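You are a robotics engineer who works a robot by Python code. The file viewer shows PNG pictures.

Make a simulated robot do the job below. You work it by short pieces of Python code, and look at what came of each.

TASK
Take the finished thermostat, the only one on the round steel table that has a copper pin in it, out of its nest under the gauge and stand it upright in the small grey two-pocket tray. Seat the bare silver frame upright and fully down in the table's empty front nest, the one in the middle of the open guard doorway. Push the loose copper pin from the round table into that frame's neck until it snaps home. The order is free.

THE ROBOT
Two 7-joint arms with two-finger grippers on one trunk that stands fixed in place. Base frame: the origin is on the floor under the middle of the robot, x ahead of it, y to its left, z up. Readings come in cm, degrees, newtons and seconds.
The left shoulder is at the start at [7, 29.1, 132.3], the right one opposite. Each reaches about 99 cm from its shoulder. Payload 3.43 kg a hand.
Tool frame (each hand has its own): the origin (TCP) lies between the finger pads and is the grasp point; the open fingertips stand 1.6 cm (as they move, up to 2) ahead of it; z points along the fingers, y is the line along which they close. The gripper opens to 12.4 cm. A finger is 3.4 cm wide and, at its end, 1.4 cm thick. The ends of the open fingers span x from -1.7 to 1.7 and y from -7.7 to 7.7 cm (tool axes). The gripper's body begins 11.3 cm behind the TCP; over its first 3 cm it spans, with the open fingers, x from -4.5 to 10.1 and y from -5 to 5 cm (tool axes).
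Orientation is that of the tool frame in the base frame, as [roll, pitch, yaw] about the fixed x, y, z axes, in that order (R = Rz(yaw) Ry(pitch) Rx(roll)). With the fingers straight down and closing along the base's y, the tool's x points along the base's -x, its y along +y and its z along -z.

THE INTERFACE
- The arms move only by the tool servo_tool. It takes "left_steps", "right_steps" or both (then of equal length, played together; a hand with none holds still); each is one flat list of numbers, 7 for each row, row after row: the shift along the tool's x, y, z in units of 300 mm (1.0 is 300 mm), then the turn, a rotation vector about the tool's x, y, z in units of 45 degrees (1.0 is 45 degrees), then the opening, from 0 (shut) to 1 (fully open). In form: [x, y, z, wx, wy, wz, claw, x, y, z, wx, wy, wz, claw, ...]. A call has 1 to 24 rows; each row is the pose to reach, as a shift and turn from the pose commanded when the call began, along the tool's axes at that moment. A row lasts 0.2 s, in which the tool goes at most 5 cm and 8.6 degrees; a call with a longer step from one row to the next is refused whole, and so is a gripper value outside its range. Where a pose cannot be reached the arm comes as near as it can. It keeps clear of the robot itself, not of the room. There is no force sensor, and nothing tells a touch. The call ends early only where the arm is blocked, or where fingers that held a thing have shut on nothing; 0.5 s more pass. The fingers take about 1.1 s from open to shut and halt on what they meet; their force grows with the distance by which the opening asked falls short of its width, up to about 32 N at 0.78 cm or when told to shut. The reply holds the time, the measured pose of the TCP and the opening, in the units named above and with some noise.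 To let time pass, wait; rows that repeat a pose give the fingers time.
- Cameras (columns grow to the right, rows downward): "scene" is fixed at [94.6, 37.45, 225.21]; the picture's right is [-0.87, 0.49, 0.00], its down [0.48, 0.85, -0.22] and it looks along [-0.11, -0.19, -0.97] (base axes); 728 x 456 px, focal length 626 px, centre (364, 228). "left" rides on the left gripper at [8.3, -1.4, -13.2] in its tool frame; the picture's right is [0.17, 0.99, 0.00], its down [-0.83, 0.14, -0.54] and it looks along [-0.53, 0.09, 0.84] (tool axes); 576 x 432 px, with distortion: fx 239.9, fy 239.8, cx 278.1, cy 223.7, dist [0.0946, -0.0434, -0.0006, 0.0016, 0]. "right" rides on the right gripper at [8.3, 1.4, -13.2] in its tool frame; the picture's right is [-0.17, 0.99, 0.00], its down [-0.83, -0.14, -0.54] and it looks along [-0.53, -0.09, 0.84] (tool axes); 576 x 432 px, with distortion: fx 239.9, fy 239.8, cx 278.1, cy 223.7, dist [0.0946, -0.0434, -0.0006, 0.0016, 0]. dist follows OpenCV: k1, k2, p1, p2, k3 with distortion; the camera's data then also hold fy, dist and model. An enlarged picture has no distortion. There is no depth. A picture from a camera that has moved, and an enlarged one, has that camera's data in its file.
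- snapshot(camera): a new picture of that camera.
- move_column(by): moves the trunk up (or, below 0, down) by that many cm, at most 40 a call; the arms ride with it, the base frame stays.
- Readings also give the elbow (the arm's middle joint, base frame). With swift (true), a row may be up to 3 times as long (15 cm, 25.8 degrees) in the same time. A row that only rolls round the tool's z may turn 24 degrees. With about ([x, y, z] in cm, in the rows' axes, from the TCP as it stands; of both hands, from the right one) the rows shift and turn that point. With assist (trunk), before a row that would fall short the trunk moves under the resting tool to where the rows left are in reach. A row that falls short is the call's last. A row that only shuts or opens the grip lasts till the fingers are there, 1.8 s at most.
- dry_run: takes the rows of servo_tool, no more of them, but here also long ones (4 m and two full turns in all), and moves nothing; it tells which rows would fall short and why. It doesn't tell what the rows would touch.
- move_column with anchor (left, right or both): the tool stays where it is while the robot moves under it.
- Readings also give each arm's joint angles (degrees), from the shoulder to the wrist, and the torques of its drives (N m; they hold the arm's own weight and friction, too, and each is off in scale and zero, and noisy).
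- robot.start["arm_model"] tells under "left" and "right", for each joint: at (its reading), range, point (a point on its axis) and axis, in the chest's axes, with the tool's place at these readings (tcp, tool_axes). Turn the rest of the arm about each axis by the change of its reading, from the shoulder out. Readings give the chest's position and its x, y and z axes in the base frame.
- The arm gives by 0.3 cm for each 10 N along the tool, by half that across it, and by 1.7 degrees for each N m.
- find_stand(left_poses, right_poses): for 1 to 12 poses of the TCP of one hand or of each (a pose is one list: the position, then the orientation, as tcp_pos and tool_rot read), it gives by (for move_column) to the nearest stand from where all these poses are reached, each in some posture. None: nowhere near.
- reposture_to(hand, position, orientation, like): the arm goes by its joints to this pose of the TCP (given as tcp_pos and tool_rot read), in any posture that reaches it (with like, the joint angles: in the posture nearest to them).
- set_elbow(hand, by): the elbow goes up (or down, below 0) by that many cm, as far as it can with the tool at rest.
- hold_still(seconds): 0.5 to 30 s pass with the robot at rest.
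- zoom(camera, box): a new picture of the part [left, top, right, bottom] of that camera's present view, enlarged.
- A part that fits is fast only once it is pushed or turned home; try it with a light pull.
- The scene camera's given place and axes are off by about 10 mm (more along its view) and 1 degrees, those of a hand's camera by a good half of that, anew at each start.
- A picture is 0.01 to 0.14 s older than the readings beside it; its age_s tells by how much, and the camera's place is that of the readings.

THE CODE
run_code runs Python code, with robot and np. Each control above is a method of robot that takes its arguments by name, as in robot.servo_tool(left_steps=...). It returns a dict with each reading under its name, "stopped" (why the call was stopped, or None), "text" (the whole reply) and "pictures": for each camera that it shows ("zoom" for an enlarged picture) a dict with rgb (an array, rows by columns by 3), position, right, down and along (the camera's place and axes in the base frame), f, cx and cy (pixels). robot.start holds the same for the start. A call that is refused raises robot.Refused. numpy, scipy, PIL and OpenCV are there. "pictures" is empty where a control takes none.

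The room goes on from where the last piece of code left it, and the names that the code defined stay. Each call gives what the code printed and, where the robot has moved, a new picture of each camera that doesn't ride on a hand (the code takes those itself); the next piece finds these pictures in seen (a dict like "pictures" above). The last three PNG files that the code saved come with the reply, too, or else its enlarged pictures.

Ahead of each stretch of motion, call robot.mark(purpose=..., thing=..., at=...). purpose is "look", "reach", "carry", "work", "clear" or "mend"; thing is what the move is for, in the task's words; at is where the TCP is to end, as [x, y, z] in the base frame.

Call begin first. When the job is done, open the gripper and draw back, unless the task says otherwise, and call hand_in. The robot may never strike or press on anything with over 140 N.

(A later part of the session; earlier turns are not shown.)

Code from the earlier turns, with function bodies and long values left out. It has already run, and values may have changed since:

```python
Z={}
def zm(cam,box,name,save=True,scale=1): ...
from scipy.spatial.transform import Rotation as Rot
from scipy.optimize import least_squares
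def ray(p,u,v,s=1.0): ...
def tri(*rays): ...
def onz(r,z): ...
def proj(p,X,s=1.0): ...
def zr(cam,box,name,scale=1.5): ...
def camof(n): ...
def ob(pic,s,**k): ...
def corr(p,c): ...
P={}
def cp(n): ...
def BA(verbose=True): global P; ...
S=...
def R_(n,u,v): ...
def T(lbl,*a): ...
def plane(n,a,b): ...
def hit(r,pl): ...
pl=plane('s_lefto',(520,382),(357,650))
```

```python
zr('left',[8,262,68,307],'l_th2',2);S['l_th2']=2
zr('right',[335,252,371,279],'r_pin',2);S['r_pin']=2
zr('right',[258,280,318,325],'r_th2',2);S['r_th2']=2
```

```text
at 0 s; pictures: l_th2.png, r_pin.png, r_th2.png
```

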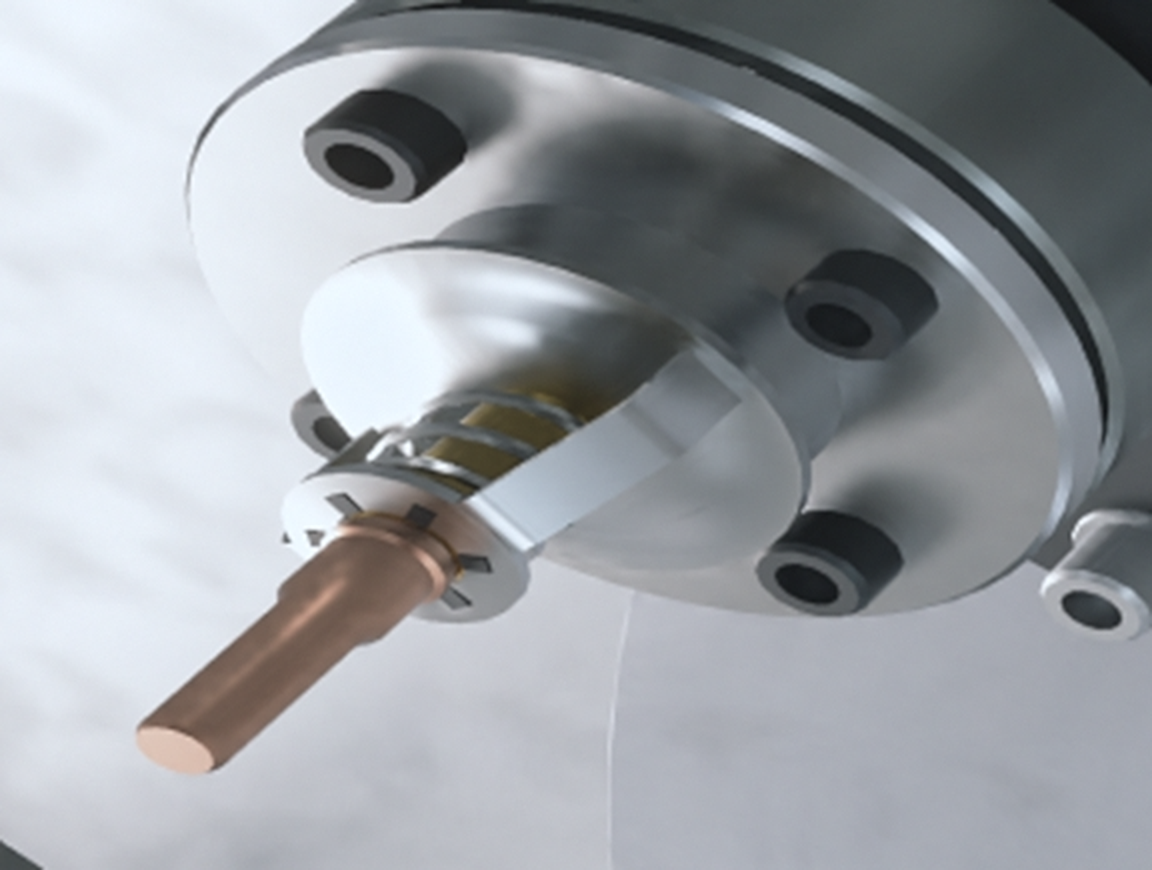

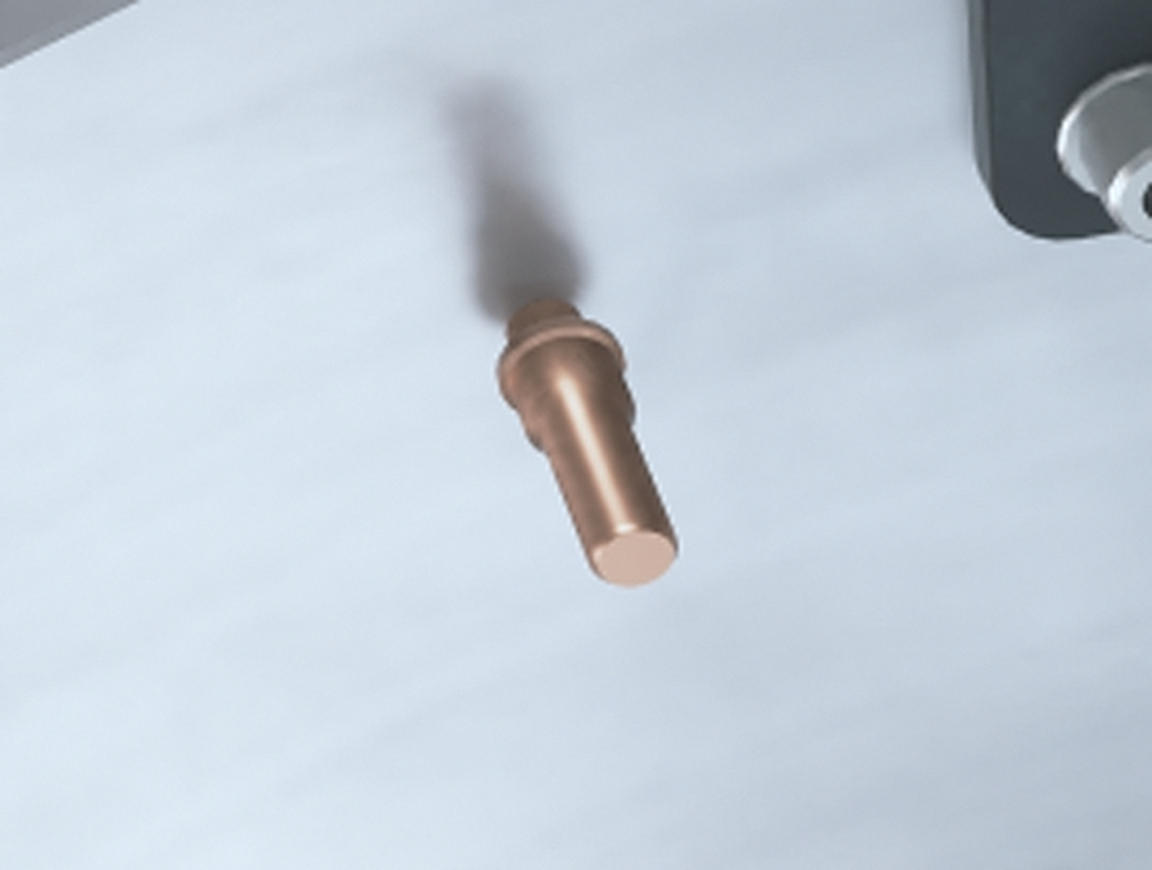

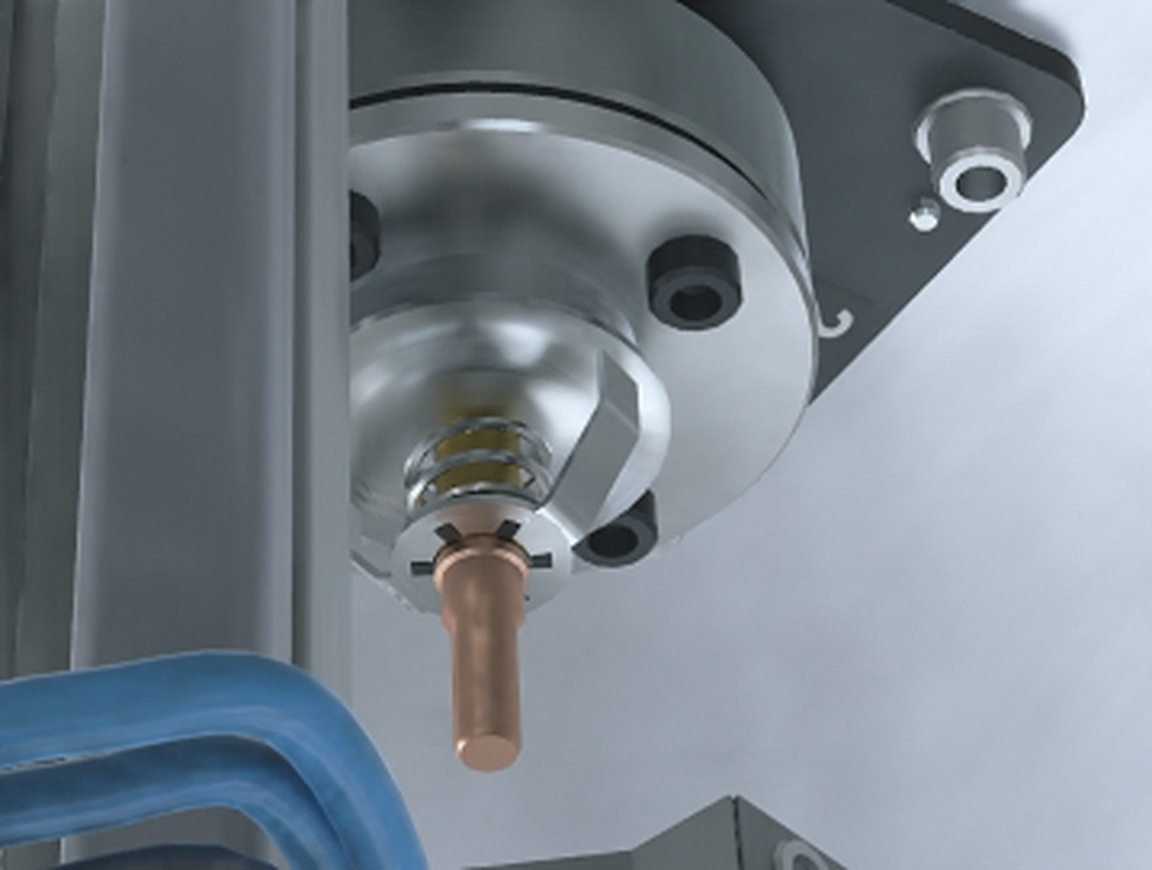

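```python
def pose(r,h):
    return np.array(r[h+'_tcp_pos'],float),Rot.from_euler('xyz',r[h+'_tool_rot'],degrees=True).as_matrix()
st=robot.start
pR,RR=pose(st,'right');pL,RL=pose(st,'left')
for nm,f in [('cal',cp),('nom',lambda n:Z[n])]:
    print(nm,'R',[RR.T@(hit(ray(f('r_f1'),*uv,2),(pR-6.22*RR[:,1],RR[:,1]))-pR) for uv in [(520,428),(650,675),(565,218),(683,430),(570,148),(700,420)]])
    print(nm,'Rw',[RR.T@(hit(ray(f(n),*uv,2),(pR-1.4*RR[:,2],RR[:,2]))-pR) for n,uv in [('r_f1',(520,428)),('r_f1',(650,675)),('r_right',(66,185)),('r_right',(46,392))]])
    print(nm,'Lw',[RL.T@(hit(ray(f(n),*uv,2),(pL-1.4*RL[:,2],RL[:,2]))-pL) for n,uv in [('l_f1',(672,405)),('l_f1',(680,615))]])
def circ(obs,x0,fix={}):
    # horizontal circle x,y,z,r from edge points
    fr=[i for i in range(4) if i not in fix]
    def full(x):
        y=np.array(x0,float);y[fr]=x
        for k,v in fix.items(): y[k]=v
        return y
    rs=[R_(n,*uv) for n,l in obs for uv in l]
    def res(x):
        y=full(x);return [np.linalg.norm(onz(r,y[2])[:2]-y[:2])-y[3] for r in rs]
    s=least_squares(res,np.array(x0,float)[fr]);return full(s.x),round(float(np.std(s.fun)),3)
print('th flange',circ([('l_th2',[(350,262),(430,242),(560,265),(690,325),(780,410),(808,490)]),('r_th2',[(370,315),(490,293),(600,325),(660,385)]),('s_g',[(303,440),(330,497),(390,523),(450,510)])],[84,-9.6,101,2.4]))
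print('th plate',circ([('l_th2',[(282,520),(330,473),(410,483),(525,560),(520,595),(470,620)]),('r_th2',[(392,560),(430,510),(490,498),(570,560)])],[84,-9.6,103,1.2]))
print('nest2 disc',circ([('l_th2',[(300,62),(470,48),(700,108),(900,220),(1040,400),(1040,530),(760,612)]),('r_th2',[(400,135),(520,130),(700,180),(800,290)])],[84,-9.6,100,4.3]))
T('th top',('l_th2',176,750),('r_th2',488,752))
ks=[onz(R_('l_th2',*uv),100.5) for uv in [(360,165),(838,322),(808,582)]];print(ks)
T('strut knee',('l_th2',620,407),('r_th2',600,402));T('strut knee2',('l_th2',685,455),('r_th2',639,436))
print('fr plate',circ([('r_fr2',[(580,610),(620,535),(790,478),(860,540),(780,650),(670,685)]),('s_tray',[(881,408),(917,371),(954,408),(917,445)])],[78,35.2,99.2,1.2]))
print('fr flange',circ([('r_fr2',[(266,500),(320,388),(430,282),(690,214),(800,245)]),('s_tray',[(833,413),(911,334),(989,413),(911,492)])],[78,35.2,97,2.4]))
print('fr struts',onz(R_('s_tray',960,358),97.3),onz(R_('s_tray',870,463),97.3))
ax=P['pintop']
def onaxis(r,xy):
    o,d=r;t=(np.array(xy[:2])-o[:2])@d[:2]/(d[:2]@d[:2]);return o+t*d
print('pin',[onaxis(R_('r_pin',*uv),ax) for uv in [(634,557),(583,420),(562,368),(544,325)]])
print('pin top',circ([('r_pin',[(592,565),(630,530),(677,550),(635,585)])],[78.3,8.3,99.3,.4],{2:99.3}))
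print('n1',circ([('s_nest',[(595,325),(675,251),(754,325),(675,404)])],[70,17,101,2],{2:101}),circ([('s_nest',[(615,327),(675,271),(735,327),(675,383)])],[70,17,101,2],{2:101}))
print('t2',circ([('s_tray',[(352,305),(425,233),(498,305),(425,378)])],[90,25,97.8,2],{2:97.77}),circ([('s_tray',[(375,305),(425,256),(475,305),(425,355)])],[90,25,97.8,2],{2:97.77}))
T('spiral end',('r_g',455,860),('s_th',600,35))
T('blue',('r_g',290,290),('s_th',415,108))
print(tri(R_('r_g',200,78),R_('s_righto',780,337)),tri(R_('r_g',200,78),R_('s_righto',820,300)),tri(R_('r_g',220,300),R_('s_righto',810,275)),tri(R_('r_g',220,300),R_('s_righto',770,305)))
```

```text
cal R [array([-0.32, -6.22, -0.51]), array([-2.78, -6.22, -0.56]), array([ 0.45, -6.22,  1.16]), array([-1.8 , -6.22,  1.35]), array([ 0.8 , -6.22,  1.65]), array([-1.93, -6.22,  1.65])]
cal Rw [array([ 0.27, -5.58, -1.4 ]), array([-2.03, -5.61, -1.4 ]), array([ 0.29,  6.03, -1.4 ]), array([-1.92,  6.02, -1.4 ])]
cal Lw [array([ 0.24, -5.71, -1.4 ]), array([-2.04, -5.72, -1.4 ])]
nom R [array([ 1.59, -6.22, -2.96]), array([-0.66, -6.22, -2.99]), array([ 2.32, -6.22, -1.43]), array([ 0.26, -6.22, -1.26]), array([ 2.65, -6.22, -0.99]), array([ 0.15, -6.22, -0.99])]
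nom Rw [array([ 0.58, -7.36, -1.4 ]), array([-2.07, -7.39, -1.4 ]), array([ 0.62,  6.01, -1.4 ]), array([-1.89,  5.97, -1.4 ])]
nom Lw [array([-0.3 , -5.28, -1.4 ]), array([-2.54, -5.27, -1.4 ])]
th flange (array([ 84.19,  -9.63, 101.05,   2.47]), 0.037)
th plate (array([ 84.27,  -9.66, 103.03,   1.14]), 0.028)
nest2 disc (array([ 84.17,  -9.63, 100.09,   4.41]), 0.024)
th top [ 84.24  -9.65 105.81] [0.01 0.01]
[array([ 81.3 , -11.09, 100.5 ]), array([ 82.96,  -6.7 , 100.5 ]), array([ 87.41,  -8.37, 100.5 ])]
strut knee [ 83.01  -7.92 101.91] [0.02 0.02]
strut knee2 [ 83.75  -7.53 101.87] [0. 0.]
fr plate (array([78.05, 35.18, 99.28,  1.17]), 0.042)
fr flange (array([78.03, 35.18, 97.16,  2.47]), 0.038)
fr struts [75.79 34.47 97.3 ] [79.95 35.95 97.3 ]
pin [array([78.33,  8.36, 99.29]), array([78.32,  8.38, 97.47]), array([78.32,  8.38, 96.75]), array([78.33,  8.37, 96.13])]
pin top (array([78.32,  8.36, 99.3 ,  0.37]), 0.016)
n1 (array([ 70.54,  17.53, 101.  ,   2.13]), 0.013) (array([ 70.53,  17.53, 101.  ,   1.59]), 0.034)
t2 (array([89.95, 24.89, 97.77,  2.31]), 0.014) (array([89.95, 24.9 , 97.77,  1.58]), 0.012)
spiral end [ 77.9   -6.45 126.75] [0. 0.]
blue [ 81.81 -11.23 113.51] [1.47 1.47]
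(array([ 67.35,  -9.33, 116.77]), array([0.26, 0.26])) (array([ 65.01,  -9.09, 118.65]), array([0., 0.])) (array([ 65.86,  -8.83, 122.55]), array([0.01, 0.01])) (array([ 68.04,  -9.11, 121.17]), array([0.12, 0.12]))
at 0 s; pictures: none, as the robot has not moved
```

```python
S.update(l_c=2,s_robot=1.6,r_panel=2)
X=lambda x:(np.array([x,0,0.]),np.array([1.,0,0]))
a=hit(R_('r_panel',732,255),X(51.5));print('panel rear bottom',a,'front',onz(R_('r_panel',683,133),a[2]),onz(R_('r_panel',300,190),a[2]))
print('crosshead',[onz(R_('s_lefto',*uv),121) for uv in [(520,382),(440,470),(357,650)]])
plx=plane('l_c',(402,520),(385,860))
print('hanging extrusion',[hit(R_('r_0',*uv),plx) for uv in [(1030,698),(1140,850),(995,715)]])
def Rt(yaw,th,top):
    y,t=np.radians([yaw,th]);z=np.array([np.cos(t)*np.cos(y),np.cos(t)*np.sin(y),-np.sin(t)])
    yy=np.array([-np.sin(y),np.cos(y),0])*(-1 if top else 1)
    return np.stack([np.cross(yy,z),yy,z],1)
def eul(R): return list(map(float,Rot.from_matrix(R).as_euler('xyz',degrees=True)))
def row(p0,R0,p,R,c): return list(R0.T@(np.array(p)-p0)/30)+list(Rot.from_matrix(R0.T@R).as_rotvec(degrees=True)/45)+[c]
cands={'A top':([84.2,-9.6,103],Rt(-35,12,1)),'A below':([84.2,-9.6,103],Rt(-35,28,0)),'t2 top':([90,24.9,99.6],Rt(0,15,1)),'t2 below':([90,24.9,99.6],Rt(-5,33,0)),'t1 top':([95.5,20.4,99.6],Rt(35,15,1)),
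'fr below':([78,35.2,99],Rt(45,55,0)),'fr top':([78,35.2,99],Rt(45,45,1)),'n1 below':([70.5,17.5,103],Rt(0,70,0)),'n1 vert':([70.5,17.5,105],Rt(0,90,0)),'pin vert':([78.3,8.4,99],Rt(-15,90,0)),'pin 60':([78.3,8.4,99],Rt(-15,60,0))}
for k,(p,R) in cands.items():
    print('==',k)
    print(robot.find_stand(left_poses=[p+eul(R)])['text'])
    try: print(robot.dry_run(left_steps=[float(v) for v in row(pL,RL,[48,16,122],Rt(0,75,0),1)+row(pL,RL,p,R,1)])['text'])
    except robot.Refused as e: print(e)
```

```text
panel rear bottom [ 51.5  -18.48 105.63] front [ 43.89 -18.57 105.63] [ 43.35 -41.37 105.63]
crosshead [array([ 71.66,  40.77, 121.  ]), array([ 78.33,  42.85, 121.  ]), array([ 87.54,  49.12, 121.  ])]
hanging extrusion [array([100.5 ,  41.93, 107.84]), array([101.  ,  41.9 , 123.68]), array([109.89,  42.92, 104.8 ])]
== A top
by: -20.0
left hand would fall short: row 1, 2 (row 1: joint 5, 7 at its end (1 is at the shoulder); short by 8.2 cm and 6.0 degrees; another posture of the arm reaches the last pose; with assist the robot looks for a place from which the rows are in reach)
== A below
by: -30.0
left hand would fall short: row 1, 2 (row 1: joint 5, 7 at its end (1 is at the shoulder); short by 8.2 cm and 6.0 degrees; another posture of the arm reaches the last pose; with assist the robot looks for a place from which the rows are in reach)
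== t2 top
by: -10.0
left hand would fall short: row 1, 2 (row 1: joint 5, 7 at its end (1 is at the shoulder); short by 8.2 cm and 6.0 degrees; another posture of the arm reaches the last pose; with assist the robot looks for a place from which the rows are in reach)
== t2 below
by: -20.0
left hand would fall short: row 1, 2 (row 1: joint 5, 7 at its end (1 is at the shoulder); short by 8.2 cm and 6.0 degrees; another posture of the arm reaches the last pose; with assist the robot looks for a place from which the rows are in reach)
== t1 top
by: -40.0
left hand would fall short: row 1, 2 (row 1: joint 5, 7 at its end (1 is at the shoulder); short by 8.2 cm and 6.0 degrees; the last pose is in reach with the trunk moved by -10.0 cm; with assist the robot looks for a place from which the rows are in reach)
== fr below
by: -10.0
left hand would fall short: row 1, 2 (row 1: joint 5, 7 at its end (1 is at the shoulder); short by 8.2 cm and 6.0 degrees; another posture of the arm reaches the last pose; with assist the robot looks for a place from which the rows are in reach)
== fr top
by: -10.0
left hand would fall short: row 1, 2 (row 1: joint 5, 7 at its end (1 is at the shoulder); short by 8.2 cm and 6.0 degrees; another posture of the arm reaches the last pose; with assist the robot looks for a place from which the rows are in reach)
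== n1 below
by: 0.0
left hand would fall short: row 1, 2 (row 1: joint 5, 7 at its end (1 is at the shoulder); short by 8.2 cm and 6.0 degrees; another posture of the arm reaches the last pose; with assist the robot looks for a place from which the rows are in reach)
== n1 vert
by: -10.0
left hand would fall short: row 1, 2 (row 1: joint 5, 7 at its end (1 is at the shoulder); short by 8.2 cm and 6.0 degrees; another posture of the arm reaches the last pose; with assist the robot looks for a place from which the rows are in reach)
== pin vert
by: None
left hand would fall short: row 1, 2 (row 1: joint 5, 7 at its end (1 is at the shoulder); short by 8.2 cm and 6.0 degrees; the last pose is in reach with the trunk moved by -5.0 cm; with assist the robot looks for a place from which the rows are in reach)
== pin 60
by: -20.0
left hand would fall short: row 1, 2 (row 1: joint 5, 7 at its end (1 is at the shoulder); short by 8.2 cm and 6.0 degrees; another posture of the arm reaches the last pose; with assist the robot looks for a place from which the rows are in reach)
at 0 s; pictures: scene
```

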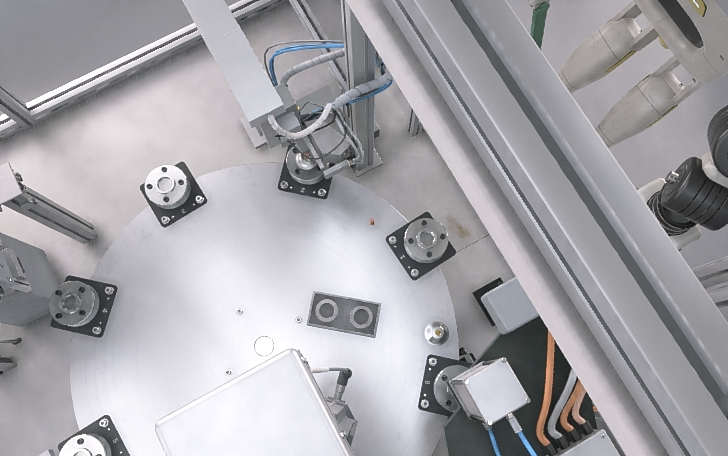

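```python
AM={h:{k:np.array(v,float) for k,v in st['arm_model'][h].items()} for h in ['left','right']}
def rotm(a,t):
    K=np.array([[0,-a[2],a[1]],[a[2],0,-a[0]],[-a[1],a[0],0]]);return np.eye(3)+np.sin(t)*K+(1-np.cos(t))*K@K
for h in AM: AM[h]['axis']/=np.linalg.norm(AM[h]['axis'],axis=1)[:,None]
def chest(r): return np.array(r['chest position'],float),np.array(r['chest axes'],float).T
CH0=chest(st)
def fk(h,q,ch,jac=False):
    m=AM[h];R=ch[1].copy();t=ch[0].copy();pts=[];ax=[]
    for i in range(7):
        p=R@m['point'][i]+t;pts.append(p);ax.append(R@m['axis'][i])
        R=R@rotm(m['axis'][i],np.radians(q[i]-m['at'][i]));t=p-R@m['point'][i]
    tp=R@m['tcp']+t;TR=R@m['tool_axes'].T;pts=np.array(pts);ax=np.array(ax)
    if jac: return tp,TR,pts,np.vstack([np.cross(ax,tp-pts).T,ax.T]),ax
    return tp,TR,pts
for h in AM: print(h,*fk(h,st[h+'_joint angles'],CH0),sep='\n')
def rv(R): return Rot.from_matrix(R).as_rotvec()
def ik(h,p,R,q0,ch,it=60,mg=2):
    q=np.array(q0,float);lo,hi=AM[h]['range'].T;lo=lo+mg;hi=hi-mg
    for _ in range(it):
        tp,TR,pts,J,_a=fk(h,q,ch,True);e=np.r_[p-tp,30*rv(R@TR.T)];J=J.copy();J[3:]*=30
        if np.linalg.norm(e)<0.02: break
        act=np.ones(7)
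        for k in range(3):
            Ja=J*act;dq=np.degrees(Ja.T@np.linalg.solve(Ja@Ja.T+2*np.eye(6),e))
            bad=((q<=lo)&(dq<0))|((q>=hi)&(dq>0))
            if not bad.any():break
            act[bad]=0
        q=np.clip(q+dq*min(1,20/(np.abs(dq).max()+1e-9)),lo,hi)
    return q,np.linalg.norm(e)
rng=np.random.default_rng(0)
def sols(h,p,R,ch,n=60):
    out=[];lo,hi=AM[h]['range'].T
    for _ in range(n):
        q,e=ik(h,np.array(p,float),R,rng.uniform(lo,hi),ch)
        if e<0.1 and all(np.abs(q-o).max()>30 for o in out): out.append(q)
    return out
ch=(CH0[0]+[2,0,-15],CH0[1])
for k in ['A top','A below','t2 top','fr top','n1 vert','pin 60']:
    print('==',k)
    for q in sorted(sols('left',*cands[k],ch,40),key=lambda q:q[0]):
        pts=fk('left',q,ch)[2];print(np.round(q),'el',np.round(pts[3]),'j5',np.round(pts[4]),'j6',np.round(pts[5]))
```

```text
left
[ 46.37  36.9  125.73]
[[-1.  0. -0.]
 [ 0.  1.  0.]
 [ 0.  0. -1.]]
[[  7.14  21.66 132.22]
 [  7.15  29.16 132.22]
 [ 10.44  36.42 140.56]
 [ 20.92  51.84 160.27]
 [ 41.68  34.01 156.06]
 [ 46.39  36.9  150.24]
 [ 46.38  36.9  144.73]]
right
[ 43.15  -5.01 128.97]
[[-1.  0.  0.]
 [ 0.  1.  0.]
 [-0.  0. -1.]]
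[[  7.14 -21.55 132.22]
 [  7.13 -29.04 132.22]
 [ 13.77 -30.95 141.48]
 [ 30.29 -32.36 162.94]
 [ 37.    -5.86 158.65]
 [ 43.09  -5.06 153.47]
 [ 43.1   -5.05 147.97]]
== A top
[  68.  -15.  -17.   78.  -18.  -43. -169.] el [37. 19. 92.] j5 [ 60.   9. 104.] j6 [ 65.   4. 108.]
[  95.   12.  -72.   78.  -10.  -32. -108.] el [ 46.  34. 105.] j5 [ 61.  11. 108.] j6 [ 65.   4. 108.]
[ 115.   12. -103.   78.   -2.  -30.  -80.] el [ 47.  34. 116.] j5 [ 61.  11. 110.] j6 [ 65.   4. 108.]
[ 138.   -3. -145.   78.   10.  -32.  -39.] el [ 46.  25. 129.] j5 [ 61.  10. 113.] j6 [ 65.   4. 108.]
== A below
[ 75. -21.  -9.  73. -19. -64.   6.] el [39. 15. 97.] j5 [ 62.   7. 110.] j6 [ 66.   3. 114.]
[ 94.   2. -48.  69. -41. -42.  68.] el [ 46.  28. 105.] j5 [ 64.  10. 116.] j6 [ 66.   3. 114.]
[120.   8. -96.  71. -30. -21. 110.] el [ 48.  32. 120.] j5 [ 63.   9. 119.] j6 [ 66.   3. 114.]
[ 139.   -1. -132.   73.  -12.  -12.  140.] el [ 45.  26. 131.] j5 [ 62.   7. 119.] j6 [ 66.   3. 115.]
== t2 top
[-63. 145.  72.  86.  -9. -48. -69.] el [ 42.  49. 117.] j5 [ 62.  30. 109.] j6 [ 66.  25. 106.]
[ 63.  -8.   1.  86.   9. -48. 168.] el [35. 24. 89.] j5 [ 60.  24. 102.] j6 [ 66.  25. 106.]
[  64.    7.  -15.   86.    6.  -50. -168.] el [36. 33. 89.] j5 [ 60.  26. 101.] j6 [ 66.  25. 106.]
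[  88.   34.  -65.   86.   -4.  -50. -107.] el [ 40.  48. 103.] j5 [ 61.  31. 106.] j6 [ 66.  25. 106.]
[ 117.   35. -108.   86.   -9.  -48.  -69.] el [ 42.  49. 117.] j5 [ 62.  30. 109.] j6 [ 66.  25. 106.]
[ 137.   21. -144.   86.  -10.  -45.  -34.] el [ 44.  41. 128.] j5 [ 62.  28. 112.] j6 [ 66.  25. 106.]
== fr top
[  78.   16.  -25.   89.  -19. -111. -108.] el [41. 39. 97.] j5 [ 61.  28. 113.] j6 [ 66.  23. 116.]
[  82.   22.  -42.   89.   16. -110. -129.] el [41. 42. 99.] j5 [ 61.  26. 111.] j6 [ 66.  23. 116.]
[ 148.    9. -145.   83.  -64.   -3.   22.] el [ 43.  33. 136.] j5 [ 62.  19. 122.] j6 [ 66.  23. 116.]
== n1 vert
[ 146.    2. -128.   53.  -82.   46.  133.] el [ 43.  28. 135.] j5 [ 67.  13. 135.] j6 [ 70.  18. 130.]
[ 150.  -20.  145.   55.   77.   50. -115.] el [ 41.  18. 136.] j5 [ 68.  23. 135.] j6 [ 70.  17. 130.]
== pin 60
[  78.  -13.  -10.   82.   -2. -106.    4.] el [41. 20. 97.] j5 [ 61.  13. 114.] j6 [ 66.  12. 120.]
[  80.  -19.    5.   79.  -42. -108.   31.] el [41. 17. 99.] j5 [ 63.  17. 115.] j6 [ 66.  12. 120.]
[  82.   -8.  -27.   78.   44. -108.  -28.] el [42. 22. 99.] j5 [ 61.   9. 115.] j6 [ 66.  12. 120.]
[126.  13. -91.  71. -73. -11. 132.] el [ 47.  35. 124.] j5 [ 64.  13. 128.] j6 [ 66.  12. 120.]
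[ 146.    7. -130.   78.  -44.   11.  153.] el [ 43.  31. 135.] j5 [ 61.  12. 126.] j6 [ 66.  12. 120.]
at 0 s; pictures: none, as the robot has not moved
```

```python
cR={'A top':([84.2,-9.6,103],Rt(-35,12,1)),'A top30':([84.2,-9.6,103],Rt(-30,18,1)),'t2 top':([90,24.9,99.6],Rt(35,15,1)),'t2 top b':([89.2,24.3,100],Rt(35,15,1)),'t1 top':([95.5,20.4,99.6],Rt(30,15,1)),
'fr top':([78,35.2,99],Rt(45,30,1)),'fr top45':([78,35.2,99],Rt(45,45,1)),'n1 45':([70.5,17.5,103],Rt(40,45,1)),'n1 vert':([70.5,17.5,105],Rt(40,90,1)),'pin 45':([78.3,8.4,99],Rt(30,45,1)),'pin 60':([78.3,8.4,99],Rt(30,60,1))}
for k,(p,R) in cR.items():
    print('==',k,robot.find_stand(right_poses=[p+eul(R)])['text'])
    try: print(robot.dry_run(right_steps=[float(v) for v in row(pR,RR,p,R,1)])['text'])
    except robot.Refused as e: print(e)
# reach probe for trunk bow
for z in [130,115,100,85]:
    print(z,[(x,robot.find_stand(left_poses=[[x,29,z]+eul(Rt(0,0,1))])['by']) for x in range(92,116,2)])
```

```text
== A top by: -30.0
right hand would fall short: row 1 (row 1: joint 1, 7 at its end (1 is at the shoulder); short by 48.9 cm and 153.0 degrees; another posture of the arm reaches the last pose; with assist the robot looks for a place from which the rows are in reach)
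== A top30 by: -30.0
right hand would fall short: row 1 (row 1: joint 1, 7 at its end (1 is at the shoulder); short by 48.9 cm and 156.0 degrees; another posture of the arm reaches the last pose; with assist the robot looks for a place from which the rows are in reach)
== t2 top by: None
right hand would fall short: row 1 (row 1: the arm is stretched; short by 6.4 cm and 15.0 degrees; no clear posture reaches the last pose from here; with assist the robot looks for a place from which the rows are in reach)
== t2 top b by: None
right hand would fall short: row 1 (row 1: the arm is stretched; short by 5.2 cm and 12.0 degrees; the last pose is in reach with the trunk moved by -20.0 cm; with assist the robot looks for a place from which the rows are in reach)
== t1 top by: None
right hand would fall short: row 1 (row 1: the arm is stretched; short by 8.9 cm and 21.0 degrees; no clear posture reaches the last pose from here; with assist the robot looks for a place from which the rows are in reach)
== fr top by: None
right hand would fall short: row 1 (row 1: the arm would meet the robot's body; short by 10.7 cm and 25.0 degrees; no clear posture reaches the last pose from here; with assist the robot looks for a place from which the rows are in reach)
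== fr top45 by: None
right hand would fall short: row 1 (row 1: the arm would meet the robot's body; short by 24.9 cm and 56.0 degrees; no clear posture reaches the last pose from here; with assist the robot looks for a place from which the rows are in reach)
== n1 45 by: -10.0
every row is in reach
== n1 vert by: None
right hand would fall short: row 1 (row 1: the arm would meet the robot's body; short by 27.8 cm and 90.0 degrees; no clear posture reaches the last pose from here; it does with the tool turned by [19.0, -23.0, 0.0] degrees about the base axes; with assist the robot looks for a place from which the rows are in reach)
== pin 45 by: -30.0
every row is in reach
== pin 60 by: -20.0
right hand would fall short: row 1 (row 1: the arm would meet the robot's body; short by 1.8 cm and 6.0 degrees; another posture of the arm reaches the last pose; with assist the robot looks for a place from which the rows are in reach)
solution.py:74: UserWarning: Gimbal lock detected. Setting third angle to zero since it is not possible to uniquely determine all angles.
130 [(92, -10.0), (94, -10.0), (96, -10.0), (98, -10.0), (100, -10.0), (102, -10.0), (104, None), (106, None), (108, None), (110, None), (112, None), (114, None)]
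115 [(92, -10.0), (94, -20.0), (96, -30.0), (98, -30.0), (100, -30.0), (102, -30.0), (104, -30.0), (106, -30.0), (108, None), (110, None), (112, None), (114, None)]
100 [(92, -20.0), (94, -30.0), (96, -30.0), (98, -40.0), (100, -40.0), (102, -40.0), (104, -40.0), (106, -40.0), (108, -40.0), (110, -40.0), (112, None), (114, None)]
85 [(92, -30.0), (94, -30.0), (96, -40.0), (98, -40.0), (100, -40.0), (102, -40.0), (104, -40.0), (106, -40.0), (108, -40.0), (110, -40.0), (112, None), (114, None)]
at 0 s; pictures: scene
```

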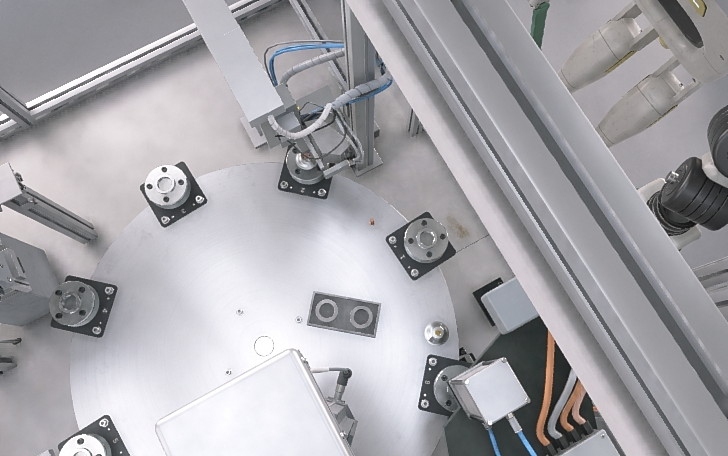

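```python
a=hit(R_('l_up',950,620),X(49));print('handle',a,onz(R_('l_up',1005,455),a[2]))
print('table edge',np.linalg.norm(onz(R_('s_nest',420,100),96)[:2]-P['cc'][:2]),np.linalg.norm(onz(R_('s_tray',1030,300),96)[:2]-P['cc'][:2]))
print('hose',[tri(R_('r_g',858,480),R_('s_g',*uv)) for uv in [(848,400),(830,330),(790,265),(850,460)]])
def sbox(Xs,lo,hi):
    c=(np.array(lo)+hi)/2;h=(np.array(hi)-lo)/2;d=np.abs(Xs-c)-h
    return np.linalg.norm(np.maximum(d,0),axis=1)+np.minimum(d.max(1),0)
def ext(d2,Xs,z0,z1):
    d=np.stack([d2,np.maximum(z0-Xs[:,2],Xs[:,2]-z1)],1);return np.linalg.norm(np.maximum(d,0),axis=1)+np.minimum(d.max(1),0)
def scyl(Xs,c,r,z0,z1): return ext(np.linalg.norm(Xs[:,:2]-c,axis=1)-r,Xs,z0,z1)
def spoly(Xs,V,z0,z1):
    V=np.array(V,float);p=Xs[:,:2];dm=np.full(len(p),1e9);cr=[]
    for a,b in zip(V,np.roll(V,-1,0)):
        e=b-a;t=np.clip((p-a)@e/(e@e),0,1);dm=np.minimum(dm,np.linalg.norm(p-a-t[:,None]*e,axis=1));cr.append(e[0]*(p-a)[:,1]-e[1]*(p-a)[:,0])
    cr=np.array(cr);ins=(cr>0).all(0)|(cr<0).all(0);return ext(np.where(ins,-dm,dm),Xs,z0,z1)
def scap(Xs,pts,r):
    pts=np.array(pts,float);dm=np.full(len(Xs),1e9)
    for a,b in zip(pts[:-1],pts[1:]):
        e=b-a;t=np.clip((Xs-a)@e/(e@e),0,1);dm=np.minimum(dm,np.linalg.norm(Xs-a-t[:,None]*e,axis=1))
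    return dm-r
OB={'cab':(sbox,[48.5,-80,0],[180,120,76]),'table':(scyl,[110.2,20.4],38,93,96),'n1':(scyl,[70.5,17.5],4.5,96,100.4),'n1r':(scyl,[70.5,17.5],2.2,96,101),'n1p':(sbox,[65,12,96],[77.5,23.3,97.3]),
'n8':(scyl,[80.2,46.4],4.5,96,101),'rpost':(sbox,[52.7,-15.3,76],[56.5,-11.3,200]),'panel':(sbox,[41,-60,105],[52,-18.5,150]),'col':(sbox,[68.3,-13.3,76],[72.4,-9.3,180]),
'door':(sbox,[49,45,76],[56,120,200]),'handle':(sbox,[43.5,45,108],[49,48.5,132]),'bpost':(scyl,[59.3,35.2],2.4,76,118),'jbox':(sbox,[55,31.3,115],[62,37,124]),'cables':(sbox,[53,31.5,119],[60,46,190]),
'cross':(spoly,[[57,33],[71.6,40.5],[78.3,42.6],[87.5,49],[70,65],[56,45]],113,150),'hang':(sbox,[96,35,104],[106,46,170]),
'gplate':(spoly,[[79.6,-6.4],[82.25,-4.5],[89,-11],[84,-14]],110,122),'gblock':(spoly,[[77.7,-1.45],[80.3,.35],[83.1,-1.5],[85,-8],[81.5,-7]],117,121.6),'gcyl':(sbox,[78.3,0,117],[84.3,1.7,119]),
'ghose':(scap,[[78.7,1.4,117.3],[76,1.5,117.8],[75.5,1,122],[77.9,-6,126.5]],.3),'blue':(scap,[[63,-11,118],[66,-9,117.5],[74,-8.5,115.5],[81,-10,113.5]],.8),'spiral':(scap,[[66,-8.8,122.5],[77.9,-6.45,126.75]],1.1)}
def grid(lo,hi,st_=1.0):
    g=np.stack(np.meshgrid(*[np.linspace(a,b,max(2,int(np.ceil((b-a)/st_))+1)) for a,b in zip(lo,hi)],indexing='ij'),-1).reshape(-1,3)
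    return g[((np.isclose(g,lo))|(np.isclose(g,hi))).any(1)]
def handpts(w,st_=1.5):
    f=grid([-1.7,w/2,-6],[1.7,w/2+1.6,1.8],st_);k=grid([-2,0,-11.3],[2,max(5,w/2+1),-6],st_)
    return np.vstack([f,f*[1,-1,1],k,k*[1,-1,1],grid([-4.5,-5,-20],[4.5,5,-11.3],st_),grid([4.5,-4,-16],[10.5,1.2,-11.3],st_)])
def clear(Xs,rad=0,skip=()):
    return {k:float((v[0](Xs,*v[1:])-rad).min()) for k,v in OB.items() if k not in skip}
def low(d,n=3): return [(k,round(v,1)) for k,v in sorted(d.items(),key=lambda kv:kv[1])[:n]]
def armpts(pts): return np.vstack([np.linspace(pts[i],pts[i+1],n) for i,n in [(2,8),(3,9),(4,3),(5,3)]])
HP=handpts(12.4,3)
def cl_q(q,ch,HP=HP,h='left'):
    tp,TR,pts=fk(h,q,ch);A=armpts(pts);Xs=np.vstack([tp+HP@TR.T,A]);return clear(Xs,np.r_[np.zeros(len(HP)),np.full(len(A),5.5)])
q0=np.array(st['left_joint angles']);print(low(cl_q(q0,CH0)))
for nm,p,R in [('A',[84.2,-9.6,103],Rt(-33,12,1)),('t2',[90,24.9,99.6],Rt(0,18,1)),('fr',[78,35.2,99.5],Rt(40,45,1)),('fr60',[78,35.2,99.5],Rt(30,60,1)),('n1',[70.5,17.5,103],Rt(0,45,1)),('n1 60',[70.5,17.5,105],Rt(-10,60,1)),('pin',[78.3,8.4,99],Rt(-15,45,1)),('pin60',[78.3,8.4,99],Rt(-15,60,1)),('pre',[52,20,118],Rt(0,45,1))]:
    print('==',nm)
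    for q in sorted(sols('left',p,R,CH0,40),key=lambda q:q[0]):
        pts=fk('left',q,CH0)[2];print(np.round(q),'el',np.round(pts[3]),'j6',np.round(pts[5]),low(cl_q(q,CH0,handpts(5,2))))
```

```text
handle [ 49.    46.13 110.04] [ 44.45  46.11 110.04]
table edge 39.712688096411334 39.86961099516295
hose [(array([ 76.78,   2.27, 121.37]), array([0.29, 0.29])), (array([ 76.29,   1.54, 121.88]), array([0.98, 0.98])), (array([ 76.22,   0.75, 122.27]), array([1.79, 1.79])), (array([ 77.44,   2.85, 120.87]), array([0.21, 0.21]))]
[('handle', 0.3), ('door', 1.0), ('cables', 1.1)]
== A
[ 61. -21.  -6.  61. -13. -25. 169.] el [ 31.  15. 105.] j6 [ 64.   3. 108.] [('col', 1.2), ('ghose', 1.3), ('gblock', 1.3)]
[  65.  -10.  -27.   61.   -8.  -21. -168.] el [ 33.  21. 105.] j6 [ 64.   3. 108.] [('col', 1.2), ('ghose', 1.3), ('gblock', 1.3)]
[  77.    3.  -60.   61.    1.  -20. -135.] el [ 38.  28. 109.] j6 [ 64.   3. 108.] [('col', 1.2), ('ghose', 1.3), ('gblock', 1.3)]
[ 96.   6. -99.  61.  11. -23. -97.] el [ 43.  30. 119.] j6 [ 64.   3. 108.] [('col', 1.2), ('ghose', 1.3), ('gblock', 1.3)]
[ 115.   -4. -143.   60.   17.  -31.  -53.] el [ 45.  24. 130.] j6 [ 64.   3. 108.] [('col', 1.2), ('ghose', 1.3), ('gblock', 1.3)]
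== t2
[ 63. -20.  26.  69.   1. -30. 148.] el [ 32.  17. 105.] j6 [ 67.  25. 107.] [('n1', 0.0), ('n1r', 0.3), ('table', 1.4)]
[  64.   13.  -31.   69.    8.  -34. -151.] el [ 33.  36. 105.] j6 [ 67.  25. 107.] [('bpost', -0.1), ('n1', 0.0), ('n1r', 0.3)]
[  97.   29. -101.   69.    6.  -40.  -85.] el [ 41.  45. 121.] j6 [ 67.  25. 107.] [('bpost', -4.5), ('cross', -4.3), ('handle', -3.5)]
[ 114.   21. -133.   69.    2.  -42.  -52.] el [ 44.  41. 129.] j6 [ 67.  25. 107.] [('jbox', -6.3), ('cables', -5.4), ('cross', -4.5)]
== fr
[  71.   22.  -37.   83.   -9.  -92. -106.] el [ 35.  42. 108.] j6 [ 65.  24. 117.] [('jbox', -4.5), ('cross', -2.8), ('bpost', -2.1)]
[  71.   21.  -44.   81.   27.  -91. -135.] el [ 35.  41. 108.] j6 [ 65.  24. 117.] [('jbox', -0.9), ('cross', 0.1), ('bpost', 0.6)]
[ 72. -20.  11.  71.  74. -40. 133.] el [ 36.  17. 110.] j6 [ 65.  24. 117.] [('table', 1.0), ('jbox', 1.8), ('n8', 2.6)]
[ 73.   9. -42.  69.  80. -83. 170.] el [ 37.  33. 108.] j6 [ 65.  24. 117.] [('table', 1.0), ('jbox', 1.8), ('n8', 2.6)]
[  73.   15.  -48.   74.   65.  -89. -170.] el [ 37.  37. 109.] j6 [ 65.  24. 117.] [('table', 1.0), ('jbox', 1.8), ('n8', 2.6)]
[ 82.  20. -37.  71. -76. -86. -44.] el [ 39.  41. 114.] j6 [ 65.  24. 117.] [('jbox', -7.4), ('cables', -6.0), ('cross', -5.3)]
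[107.  25. -89.  70. -79. -51.  -9.] el [ 43.  42. 127.] j6 [ 65.  24. 117.] [('cables', -6.4), ('cross', -4.1), ('jbox', -3.8)]
[ 125.   17. -128.   74.  -66.  -26.    9.] el [ 44.  38. 137.] j6 [ 65.  24. 117.] [('cables', -4.0), ('cross', -1.1), ('jbox', 0.6)]
== fr60
[  68.   11.  -15.   79.    2.  -95. -144.] el [ 35.  36. 107.] j6 [ 67.  29. 121.] [('jbox', -5.3), ('cross', -3.6), ('bpost', -3.4)]
[  70.   11.  -23.   76.   35.  -95. -170.] el [ 36.  35. 107.] j6 [ 67.  29. 121.] [('jbox', -3.1), ('cross', -1.0), ('bpost', -0.6)]
[ 76.   7. -27.  67.  73. -93. 156.] el [ 39.  32. 110.] j6 [ 67.  29. 121.] [('jbox', -0.7), ('table', 1.1), ('cables', 1.4)]
[ 78.  11.  -5.  65. -76. -92. -77.] el [ 39.  36. 112.] j6 [ 67.  29. 121.] [('cross', -7.3), ('jbox', -5.9), ('cables', -5.4)]
[107.  28. -81.  65. -77. -35. -30.] el [ 42.  45. 128.] j6 [ 67.  29. 121.] [('cables', -8.1), ('cross', -6.1), ('handle', -4.2)]
[ 126.   24. -121.   70.  -61.  -11.  -13.] el [ 43.  42. 137.] j6 [ 67.  29. 121.] [('cables', -7.5), ('cross', -5.3), ('jbox', -0.5)]
[135. -21. 145.  78.  20.  11.  53.] el [ 42.  17. 142.] j6 [ 67.  29. 121.] [('jbox', -1.3), ('cables', -1.0), ('table', 1.1)]
== n1
[  55.    9.  -30.  107.   17.  -90. -166.] el [ 29.  33. 100.] j6 [ 53.  18. 120.] [('n1', 0.1), ('n1r', 0.3), ('n1p', 3.2)]
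[ 59.  10. -39. 105.  50. -91. 170.] el [ 31.  34. 102.] j6 [ 53.  17. 120.] [('n1', 0.1), ('n1r', 0.3), ('n1p', 3.2)]
[ 65.  10. -47. 101.  82. -93. 146.] el [ 34.  33. 104.] j6 [ 53.  18. 120.] [('n1', 0.1), ('n1r', 0.3), ('n1p', 3.2)]
[108.  30. -87. 102. -72. -49. -27.] el [ 42.  45. 128.] j6 [ 53.  18. 120.] [('handle', -3.9), ('cables', -1.1), ('n1', 0.1)]
[ 135.   20. -128.  105.  -49.  -34.   -9.] el [ 43.  40. 143.] j6 [ 53.  17. 120.] [('n1', 0.1), ('n1r', 0.3), ('cables', 0.9)]
== n1 60
[  61.  -10.   -1.  100.  -17. -106. -169.] el [ 32.  22. 103.] j6 [ 58.  20. 126.] [('n1r', 1.6), ('n1', 2.2), ('jbox', 4.0)]
[  62.   -1.  -18.  100.   21. -106.  169.] el [ 33.  27. 103.] j6 [ 58.  20. 126.] [('n1r', 1.6), ('n1', 2.2), ('n1p', 5.3)]
[  64.  -19.   15.   97.  -53. -110. -150.] el [ 33.  17. 106.] j6 [ 58.  20. 126.] [('n1r', 1.6), ('jbox', 1.7), ('cables', 1.9)]
[  72.    9.  -39.   94.   68. -113.  143.] el [ 37.  33. 108.] j6 [ 58.  20. 126.] [('n1r', 1.6), ('n1', 2.2), ('n1p', 5.3)]
[113.  29. -84.  93. -76. -25. -41.] el [ 42.  45. 131.] j6 [ 58.  20. 126.] [('handle', -4.3), ('cables', -4.0), ('door', 0.0)]
[ 134.   25. -117.   96.  -54.  -11.  -30.] el [ 42.  43. 142.] j6 [ 58.  20. 126.] [('cables', -2.1), ('n1r', 1.6), ('door', 1.8)]
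== pin
[ 58. -11. -14.  85.  11. -73. 170.] el [ 30.  21. 102.] j6 [ 62.  13. 116.] [('table', 0.5), ('n1p', 0.8), ('n1', 1.4)]
[ 58. -21.  -7.  83.  34. -70. 139.] el [ 29.  15. 104.] j6 [ 62.  13. 116.] [('table', 0.5), ('n1p', 0.8), ('n1', 1.4)]
[  60.   -3.  -18.   84.  -16.  -73. -158.] el [ 32.  26. 103.] j6 [ 62.  13. 116.] [('table', 0.5), ('n1p', 0.8), ('n1', 1.4)]
[  71.   10.  -34.   81.  -45.  -64. -113.] el [ 37.  34. 108.] j6 [ 62.  13. 116.] [('table', 0.5), ('n1p', 0.8), ('n1', 1.4)]
[ 90.  20. -65.  80. -50. -48. -80.] el [ 41.  39. 118.] j6 [ 62.  13. 116.] [('cables', -2.4), ('jbox', -0.8), ('handle', 0.5)]
[ 117.   18. -110.   82.  -39.  -29.  -48.] el [ 45.  38. 132.] j6 [ 62.  13. 116.] [('cables', -2.3), ('table', 0.5), ('jbox', 0.6)]
== pin60
[ 68. -12. -14.  73.  14. -87. 170.] el [ 35.  20. 107.] j6 [ 66.  12. 120.] [('table', 0.6), ('n1p', 1.0), ('n1', 2.7)]
[  68.  -10.  -12.   74.   -9.  -88. -170.] el [ 35.  22. 107.] j6 [ 66.  12. 120.] [('table', 0.6), ('n1p', 1.0), ('n1', 2.7)]
[  72.   -7.   -9.   69.  -43.  -85. -139.] el [ 37.  24. 108.] j6 [ 66.  12. 120.] [('table', 0.6), ('n1p', 1.0), ('n1', 2.7)]
[ 73. -21.  -9.  64.  62. -79. 121.] el [ 36.  15. 111.] j6 [ 66.  12. 120.] [('table', 0.6), ('n1p', 1.0), ('n1', 2.7)]
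[ 91.   7. -45.  60. -73. -53. -84.] el [ 43.  32. 118.] j6 [ 66.  12. 120.] [('cables', -0.5), ('jbox', 0.2), ('table', 0.6)]
[106.  12. -81.  63. -65. -27. -64.] el [ 45.  34. 127.] j6 [ 66.  12. 120.] [('cables', -1.9), ('jbox', 0.1), ('table', 0.6)]
[ 135.   -0. -145.   72.  -27.    6.  -22.] el [ 44.  27. 142.] j6 [ 66.  12. 120.] [('table', 0.6), ('n1p', 1.0), ('n1', 2.7)]
== pre
at 0 s; pictures: none, as the robot has not moved
```

```python
import time
OB['table']=(scyl,[110.2,20.4],40,93,96)
OB['ghose']=(scap,[[78.7,1.4,117.3],[76.8,1.8,117.8],[76.6,2.4,121],[77.9,-6,126.5]],.3)
p0m=fk('left',q0,CH0)[0]
HP4=handpts(12.4,5)
def evalrep(qe,n=12,verbose=False):
    ts=np.linspace(0,1,n+1)[1:];F=[fk('left',q0+(qe-q0)*t,CH0) for t in ts]
    T_=np.array([f[0] for f in F]);pe=T_[-1]
    dev=scap(T_,[p0m,pe],0).max();sink=min(p0m[2],pe[2])-T_[:,2].min()
    Xs=np.array([np.vstack([f[0]+HP4@f[1].T,armpts(f[2])]) for f in F]);m=Xs.shape[1];rad=np.r_[np.zeros(len(HP4)),np.full(m-len(HP4),5.5)]
    Xf=Xs.reshape(-1,3)
    d=np.min([OB[k][0](Xf,*OB[k][1:]) for k in ['door','handle','cables','jbox','bpost','rpost','n1']]+[sbox(Xf,[30,-13,126],[49,3,165])],0).reshape(n,m)-rad
    body=sbox(Xs[:,:len(HP4)].reshape(-1,3),[-15,-22,80],[22,22,150]).min()
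    if verbose:
        for t,f,dd in zip(ts,F,d.min(1)): print(round(t,2),'tcp',f[0].round(),'z',f[1][:,2].round(2),'el',f[2][3].round(),'wr',f[2][5].round(),'clr',round(dd,1))
        print('dev',dev,'sink',sink,'body',body)
    return dev,sink,d.min(1),body,F[-1]
from scipy.optimize import minimize
lo,hi=AM['left']['range'].T
qg,e=ik('left',np.array([66,20,110.]),Rt(10,40,0),[50,10,-20,110,0,-80,0],CH0);print(qg,e)
def cost(qe):
    dev,sink,d,body,f=evalrep(qe,8)
    need=np.array([3,5,7,7,7,7,7,7])
    return max(0,dev-16)**2+max(0,sink-2.5)**2+(np.maximum(0,need-d)**2).sum()+max(0,6-body)**2+0.0006*((qe-qg)**2).sum()+0.003*((f[0]-[66,20,110])**2).sum()
t0=time.time();RS=[]
for k in range(4):
    x0=np.clip(qg+rng.normal(0,25,7),lo+8,hi-8)
    s=minimize(cost,x0,method='L-BFGS-B',bounds=list(zip(lo+8,hi-8)),options=dict(maxiter=40,eps=0.2));RS.append(s);print(round(s.fun,2),s.x.round(),time.time()-t0)
b=min(RS,key=lambda s:s.fun);_=evalrep(b.x,12,True);print(_[4][1])
```

```text
[  67.08   23.85  -48.05  119.55   21.68 -103.34   36.23] 0.00025759242806649583
576.11 [ 80.  15. -35. 135.  19. -58.  43.] 1.7258291244506836
33.91 [ 121.  107. -110.  136.  -76.  -70.   35.] 3.0062661170959473
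192.41 [ -9. -15. -16. 119.  -4.  10.   3.] 5.450108051300049
221.42 [ 134.   30.   -5.  136.   76. -101.   16.] 6.261868715286255
0.08 tcp [ 47.  46. 127.] z [ 0.13  0.12 -0.98] el [ 16.  54. 161.] wr [ 43.  43. 151.] clr -0.7
0.17 tcp [ 45.  54. 127.] z [ 0.22  0.24 -0.95] el [ 11.  56. 160.] wr [ 40.  49. 150.] clr -1.3
0.25 tcp [ 42.  62. 127.] z [ 0.26  0.35 -0.9 ] el [  7.  58. 158.] wr [ 36.  54. 149.] clr 3.9
0.33 tcp [ 39.  68. 125.] z [ 0.28  0.44 -0.86] el [  3.  59. 156.] wr [ 32.  58. 146.] clr 7.5
0.42 tcp [ 36.  73. 123.] z [ 0.27  0.51 -0.82] el [ -0.  61. 153.] wr [ 29.  60. 143.] clr 10.6
0.5 tcp [ 33.  76. 120.] z [ 0.26  0.56 -0.78] el [ -3.  62. 150.] wr [ 26.  62. 139.] clr 12.9
0.58 tcp [ 31.  78. 116.] z [ 0.26  0.6  -0.75] el [ -4.  63. 146.] wr [ 24.  63. 134.] clr 14.1
0.67 tcp [ 30.  78. 112.] z [ 0.26  0.64 -0.73] el [ -5.  64. 142.] wr [ 23.  62. 130.] clr 14.2
0.75 tcp [ 30.  77. 109.] z [ 0.28  0.67 -0.69] el [ -5.  65. 139.] wr [ 23.  61. 126.] clr 13.2
0.83 tcp [ 31.  76. 107.] z [ 0.31  0.69 -0.65] el [ -4.  66. 135.] wr [ 23.  59. 123.] clr 11.4
0.92 tcp [ 32.  74. 105.] z [ 0.37  0.72 -0.59] el [ -3.  66. 132.] wr [ 23.  57. 120.] clr 9.1
1.0 tcp [ 34.  72. 105.] z [ 0.43  0.73 -0.52] el [ -1.  67. 130.] wr [ 24.  54. 118.] clr 6.7
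dev 16.09415396168616 sink 0.0 body 21.907898270647323
[[-0.37  0.82  0.43]
 [ 0.68 -0.09  0.73]
 [ 0.64  0.56 -0.52]]
at 0 s; pictures: none, as the robot has not moved
```

```python
print('handle top',onaxis(R_('l_0',838,455),[44.45,46.11]))
ht=onaxis(R_('l_0',838,455),[44.45,46.11])[2]
OB['handle']=(scap,[[49,46.1,110],[44.6,46.1,110],[44.6,46.1,ht],[49,46.1,ht]],.8)
from scipy.optimize import differential_evolution
def cost(qe):
    dev,sink,d,body,f=evalrep(qe,10)
    need=np.array([2,3,4,5,5,5,5,5,5,5])
    return max(0,dev-15)**2+max(0,sink-2.5)**2+3*(np.maximum(0,need-d)**2).sum()+max(0,6-body)**2+0.0004*((qe-qg)**2).sum()+0.003*((f[0]-[66,20,110])**2).sum()+0.02*max(0,qe[1]-50)**2
t0=time.time()
s=differential_evolution(cost,[(-20,100),(0,75),(-120,60),(100,140),(-80,60),(-110,60),(20,150)],popsize=10,maxiter=60,seed=1,polish=False)
print(s.fun,s.x.round(),time.time()-t0);_=evalrep(s.x,12,True);print(_[4][1])
```

```text
handle top [ 44.79  45.87 125.45]
31.16117737465701 [ 56.  52.  60. 139. -69.  60.  64.] 9.173375129699707
0.08 tcp [ 45.  36. 128.] z [ 0.06 -0.13 -0.99] el [ 18.  56. 158.] wr [ 44.  40. 152.] clr 1.2
0.17 tcp [ 44.  36. 130.] z [ 0.12 -0.25 -0.96] el [ 15.  59. 156.] wr [ 41.  42. 153.] clr 1.8
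0.25 tcp [ 43.  35. 132.] z [ 0.17 -0.37 -0.91] el [ 12.  62. 152.] wr [ 38.  44. 154.] clr 2.9
0.33 tcp [ 41.  35. 134.] z [ 0.23 -0.49 -0.84] el [ 11.  64. 148.] wr [ 36.  46. 154.] clr 4.1
0.42 tcp [ 39.  34. 136.] z [ 0.27 -0.59 -0.76] el [  9.  66. 144.] wr [ 33.  48. 154.] clr 5.5
0.5 tcp [ 38.  33. 137.] z [ 0.3  -0.68 -0.67] el [  9.  67. 139.] wr [ 30.  50. 154.] clr 7.2
0.58 tcp [ 36.  33. 139.] z [ 0.32 -0.76 -0.57] el [  9.  68. 134.] wr [ 28.  51. 153.] clr 8.9
0.67 tcp [ 34.  32. 141.] z [ 0.32 -0.83 -0.46] el [ 10.  68. 130.] wr [ 26.  53. 152.] clr 10.6
0.75 tcp [ 32.  32. 142.] z [ 0.31 -0.89 -0.35] el [ 11.  67. 125.] wr [ 25.  53. 150.] clr 12.6
0.83 tcp [ 30.  31. 143.] z [ 0.28 -0.93 -0.24] el [ 14.  66. 121.] wr [ 23.  54. 149.] clr 14.9
0.92 tcp [ 28.  31. 144.] z [ 0.24 -0.96 -0.13] el [ 16.  64. 118.] wr [ 22.  54. 147.] clr 15.6
1.0 tcp [ 26.  30. 144.] z [ 0.18 -0.98 -0.03] el [ 20.  61. 115.] wr [ 22.  54. 145.] clr 15.6
dev 2.720736434982524 sink -2.008583644304693 body 5.427237360502843
[[ 0.83  0.53  0.18]
 [ 0.17  0.07 -0.98]
 [-0.53  0.85 -0.03]]
at 0 s; pictures: none, as the robot has not moved
```

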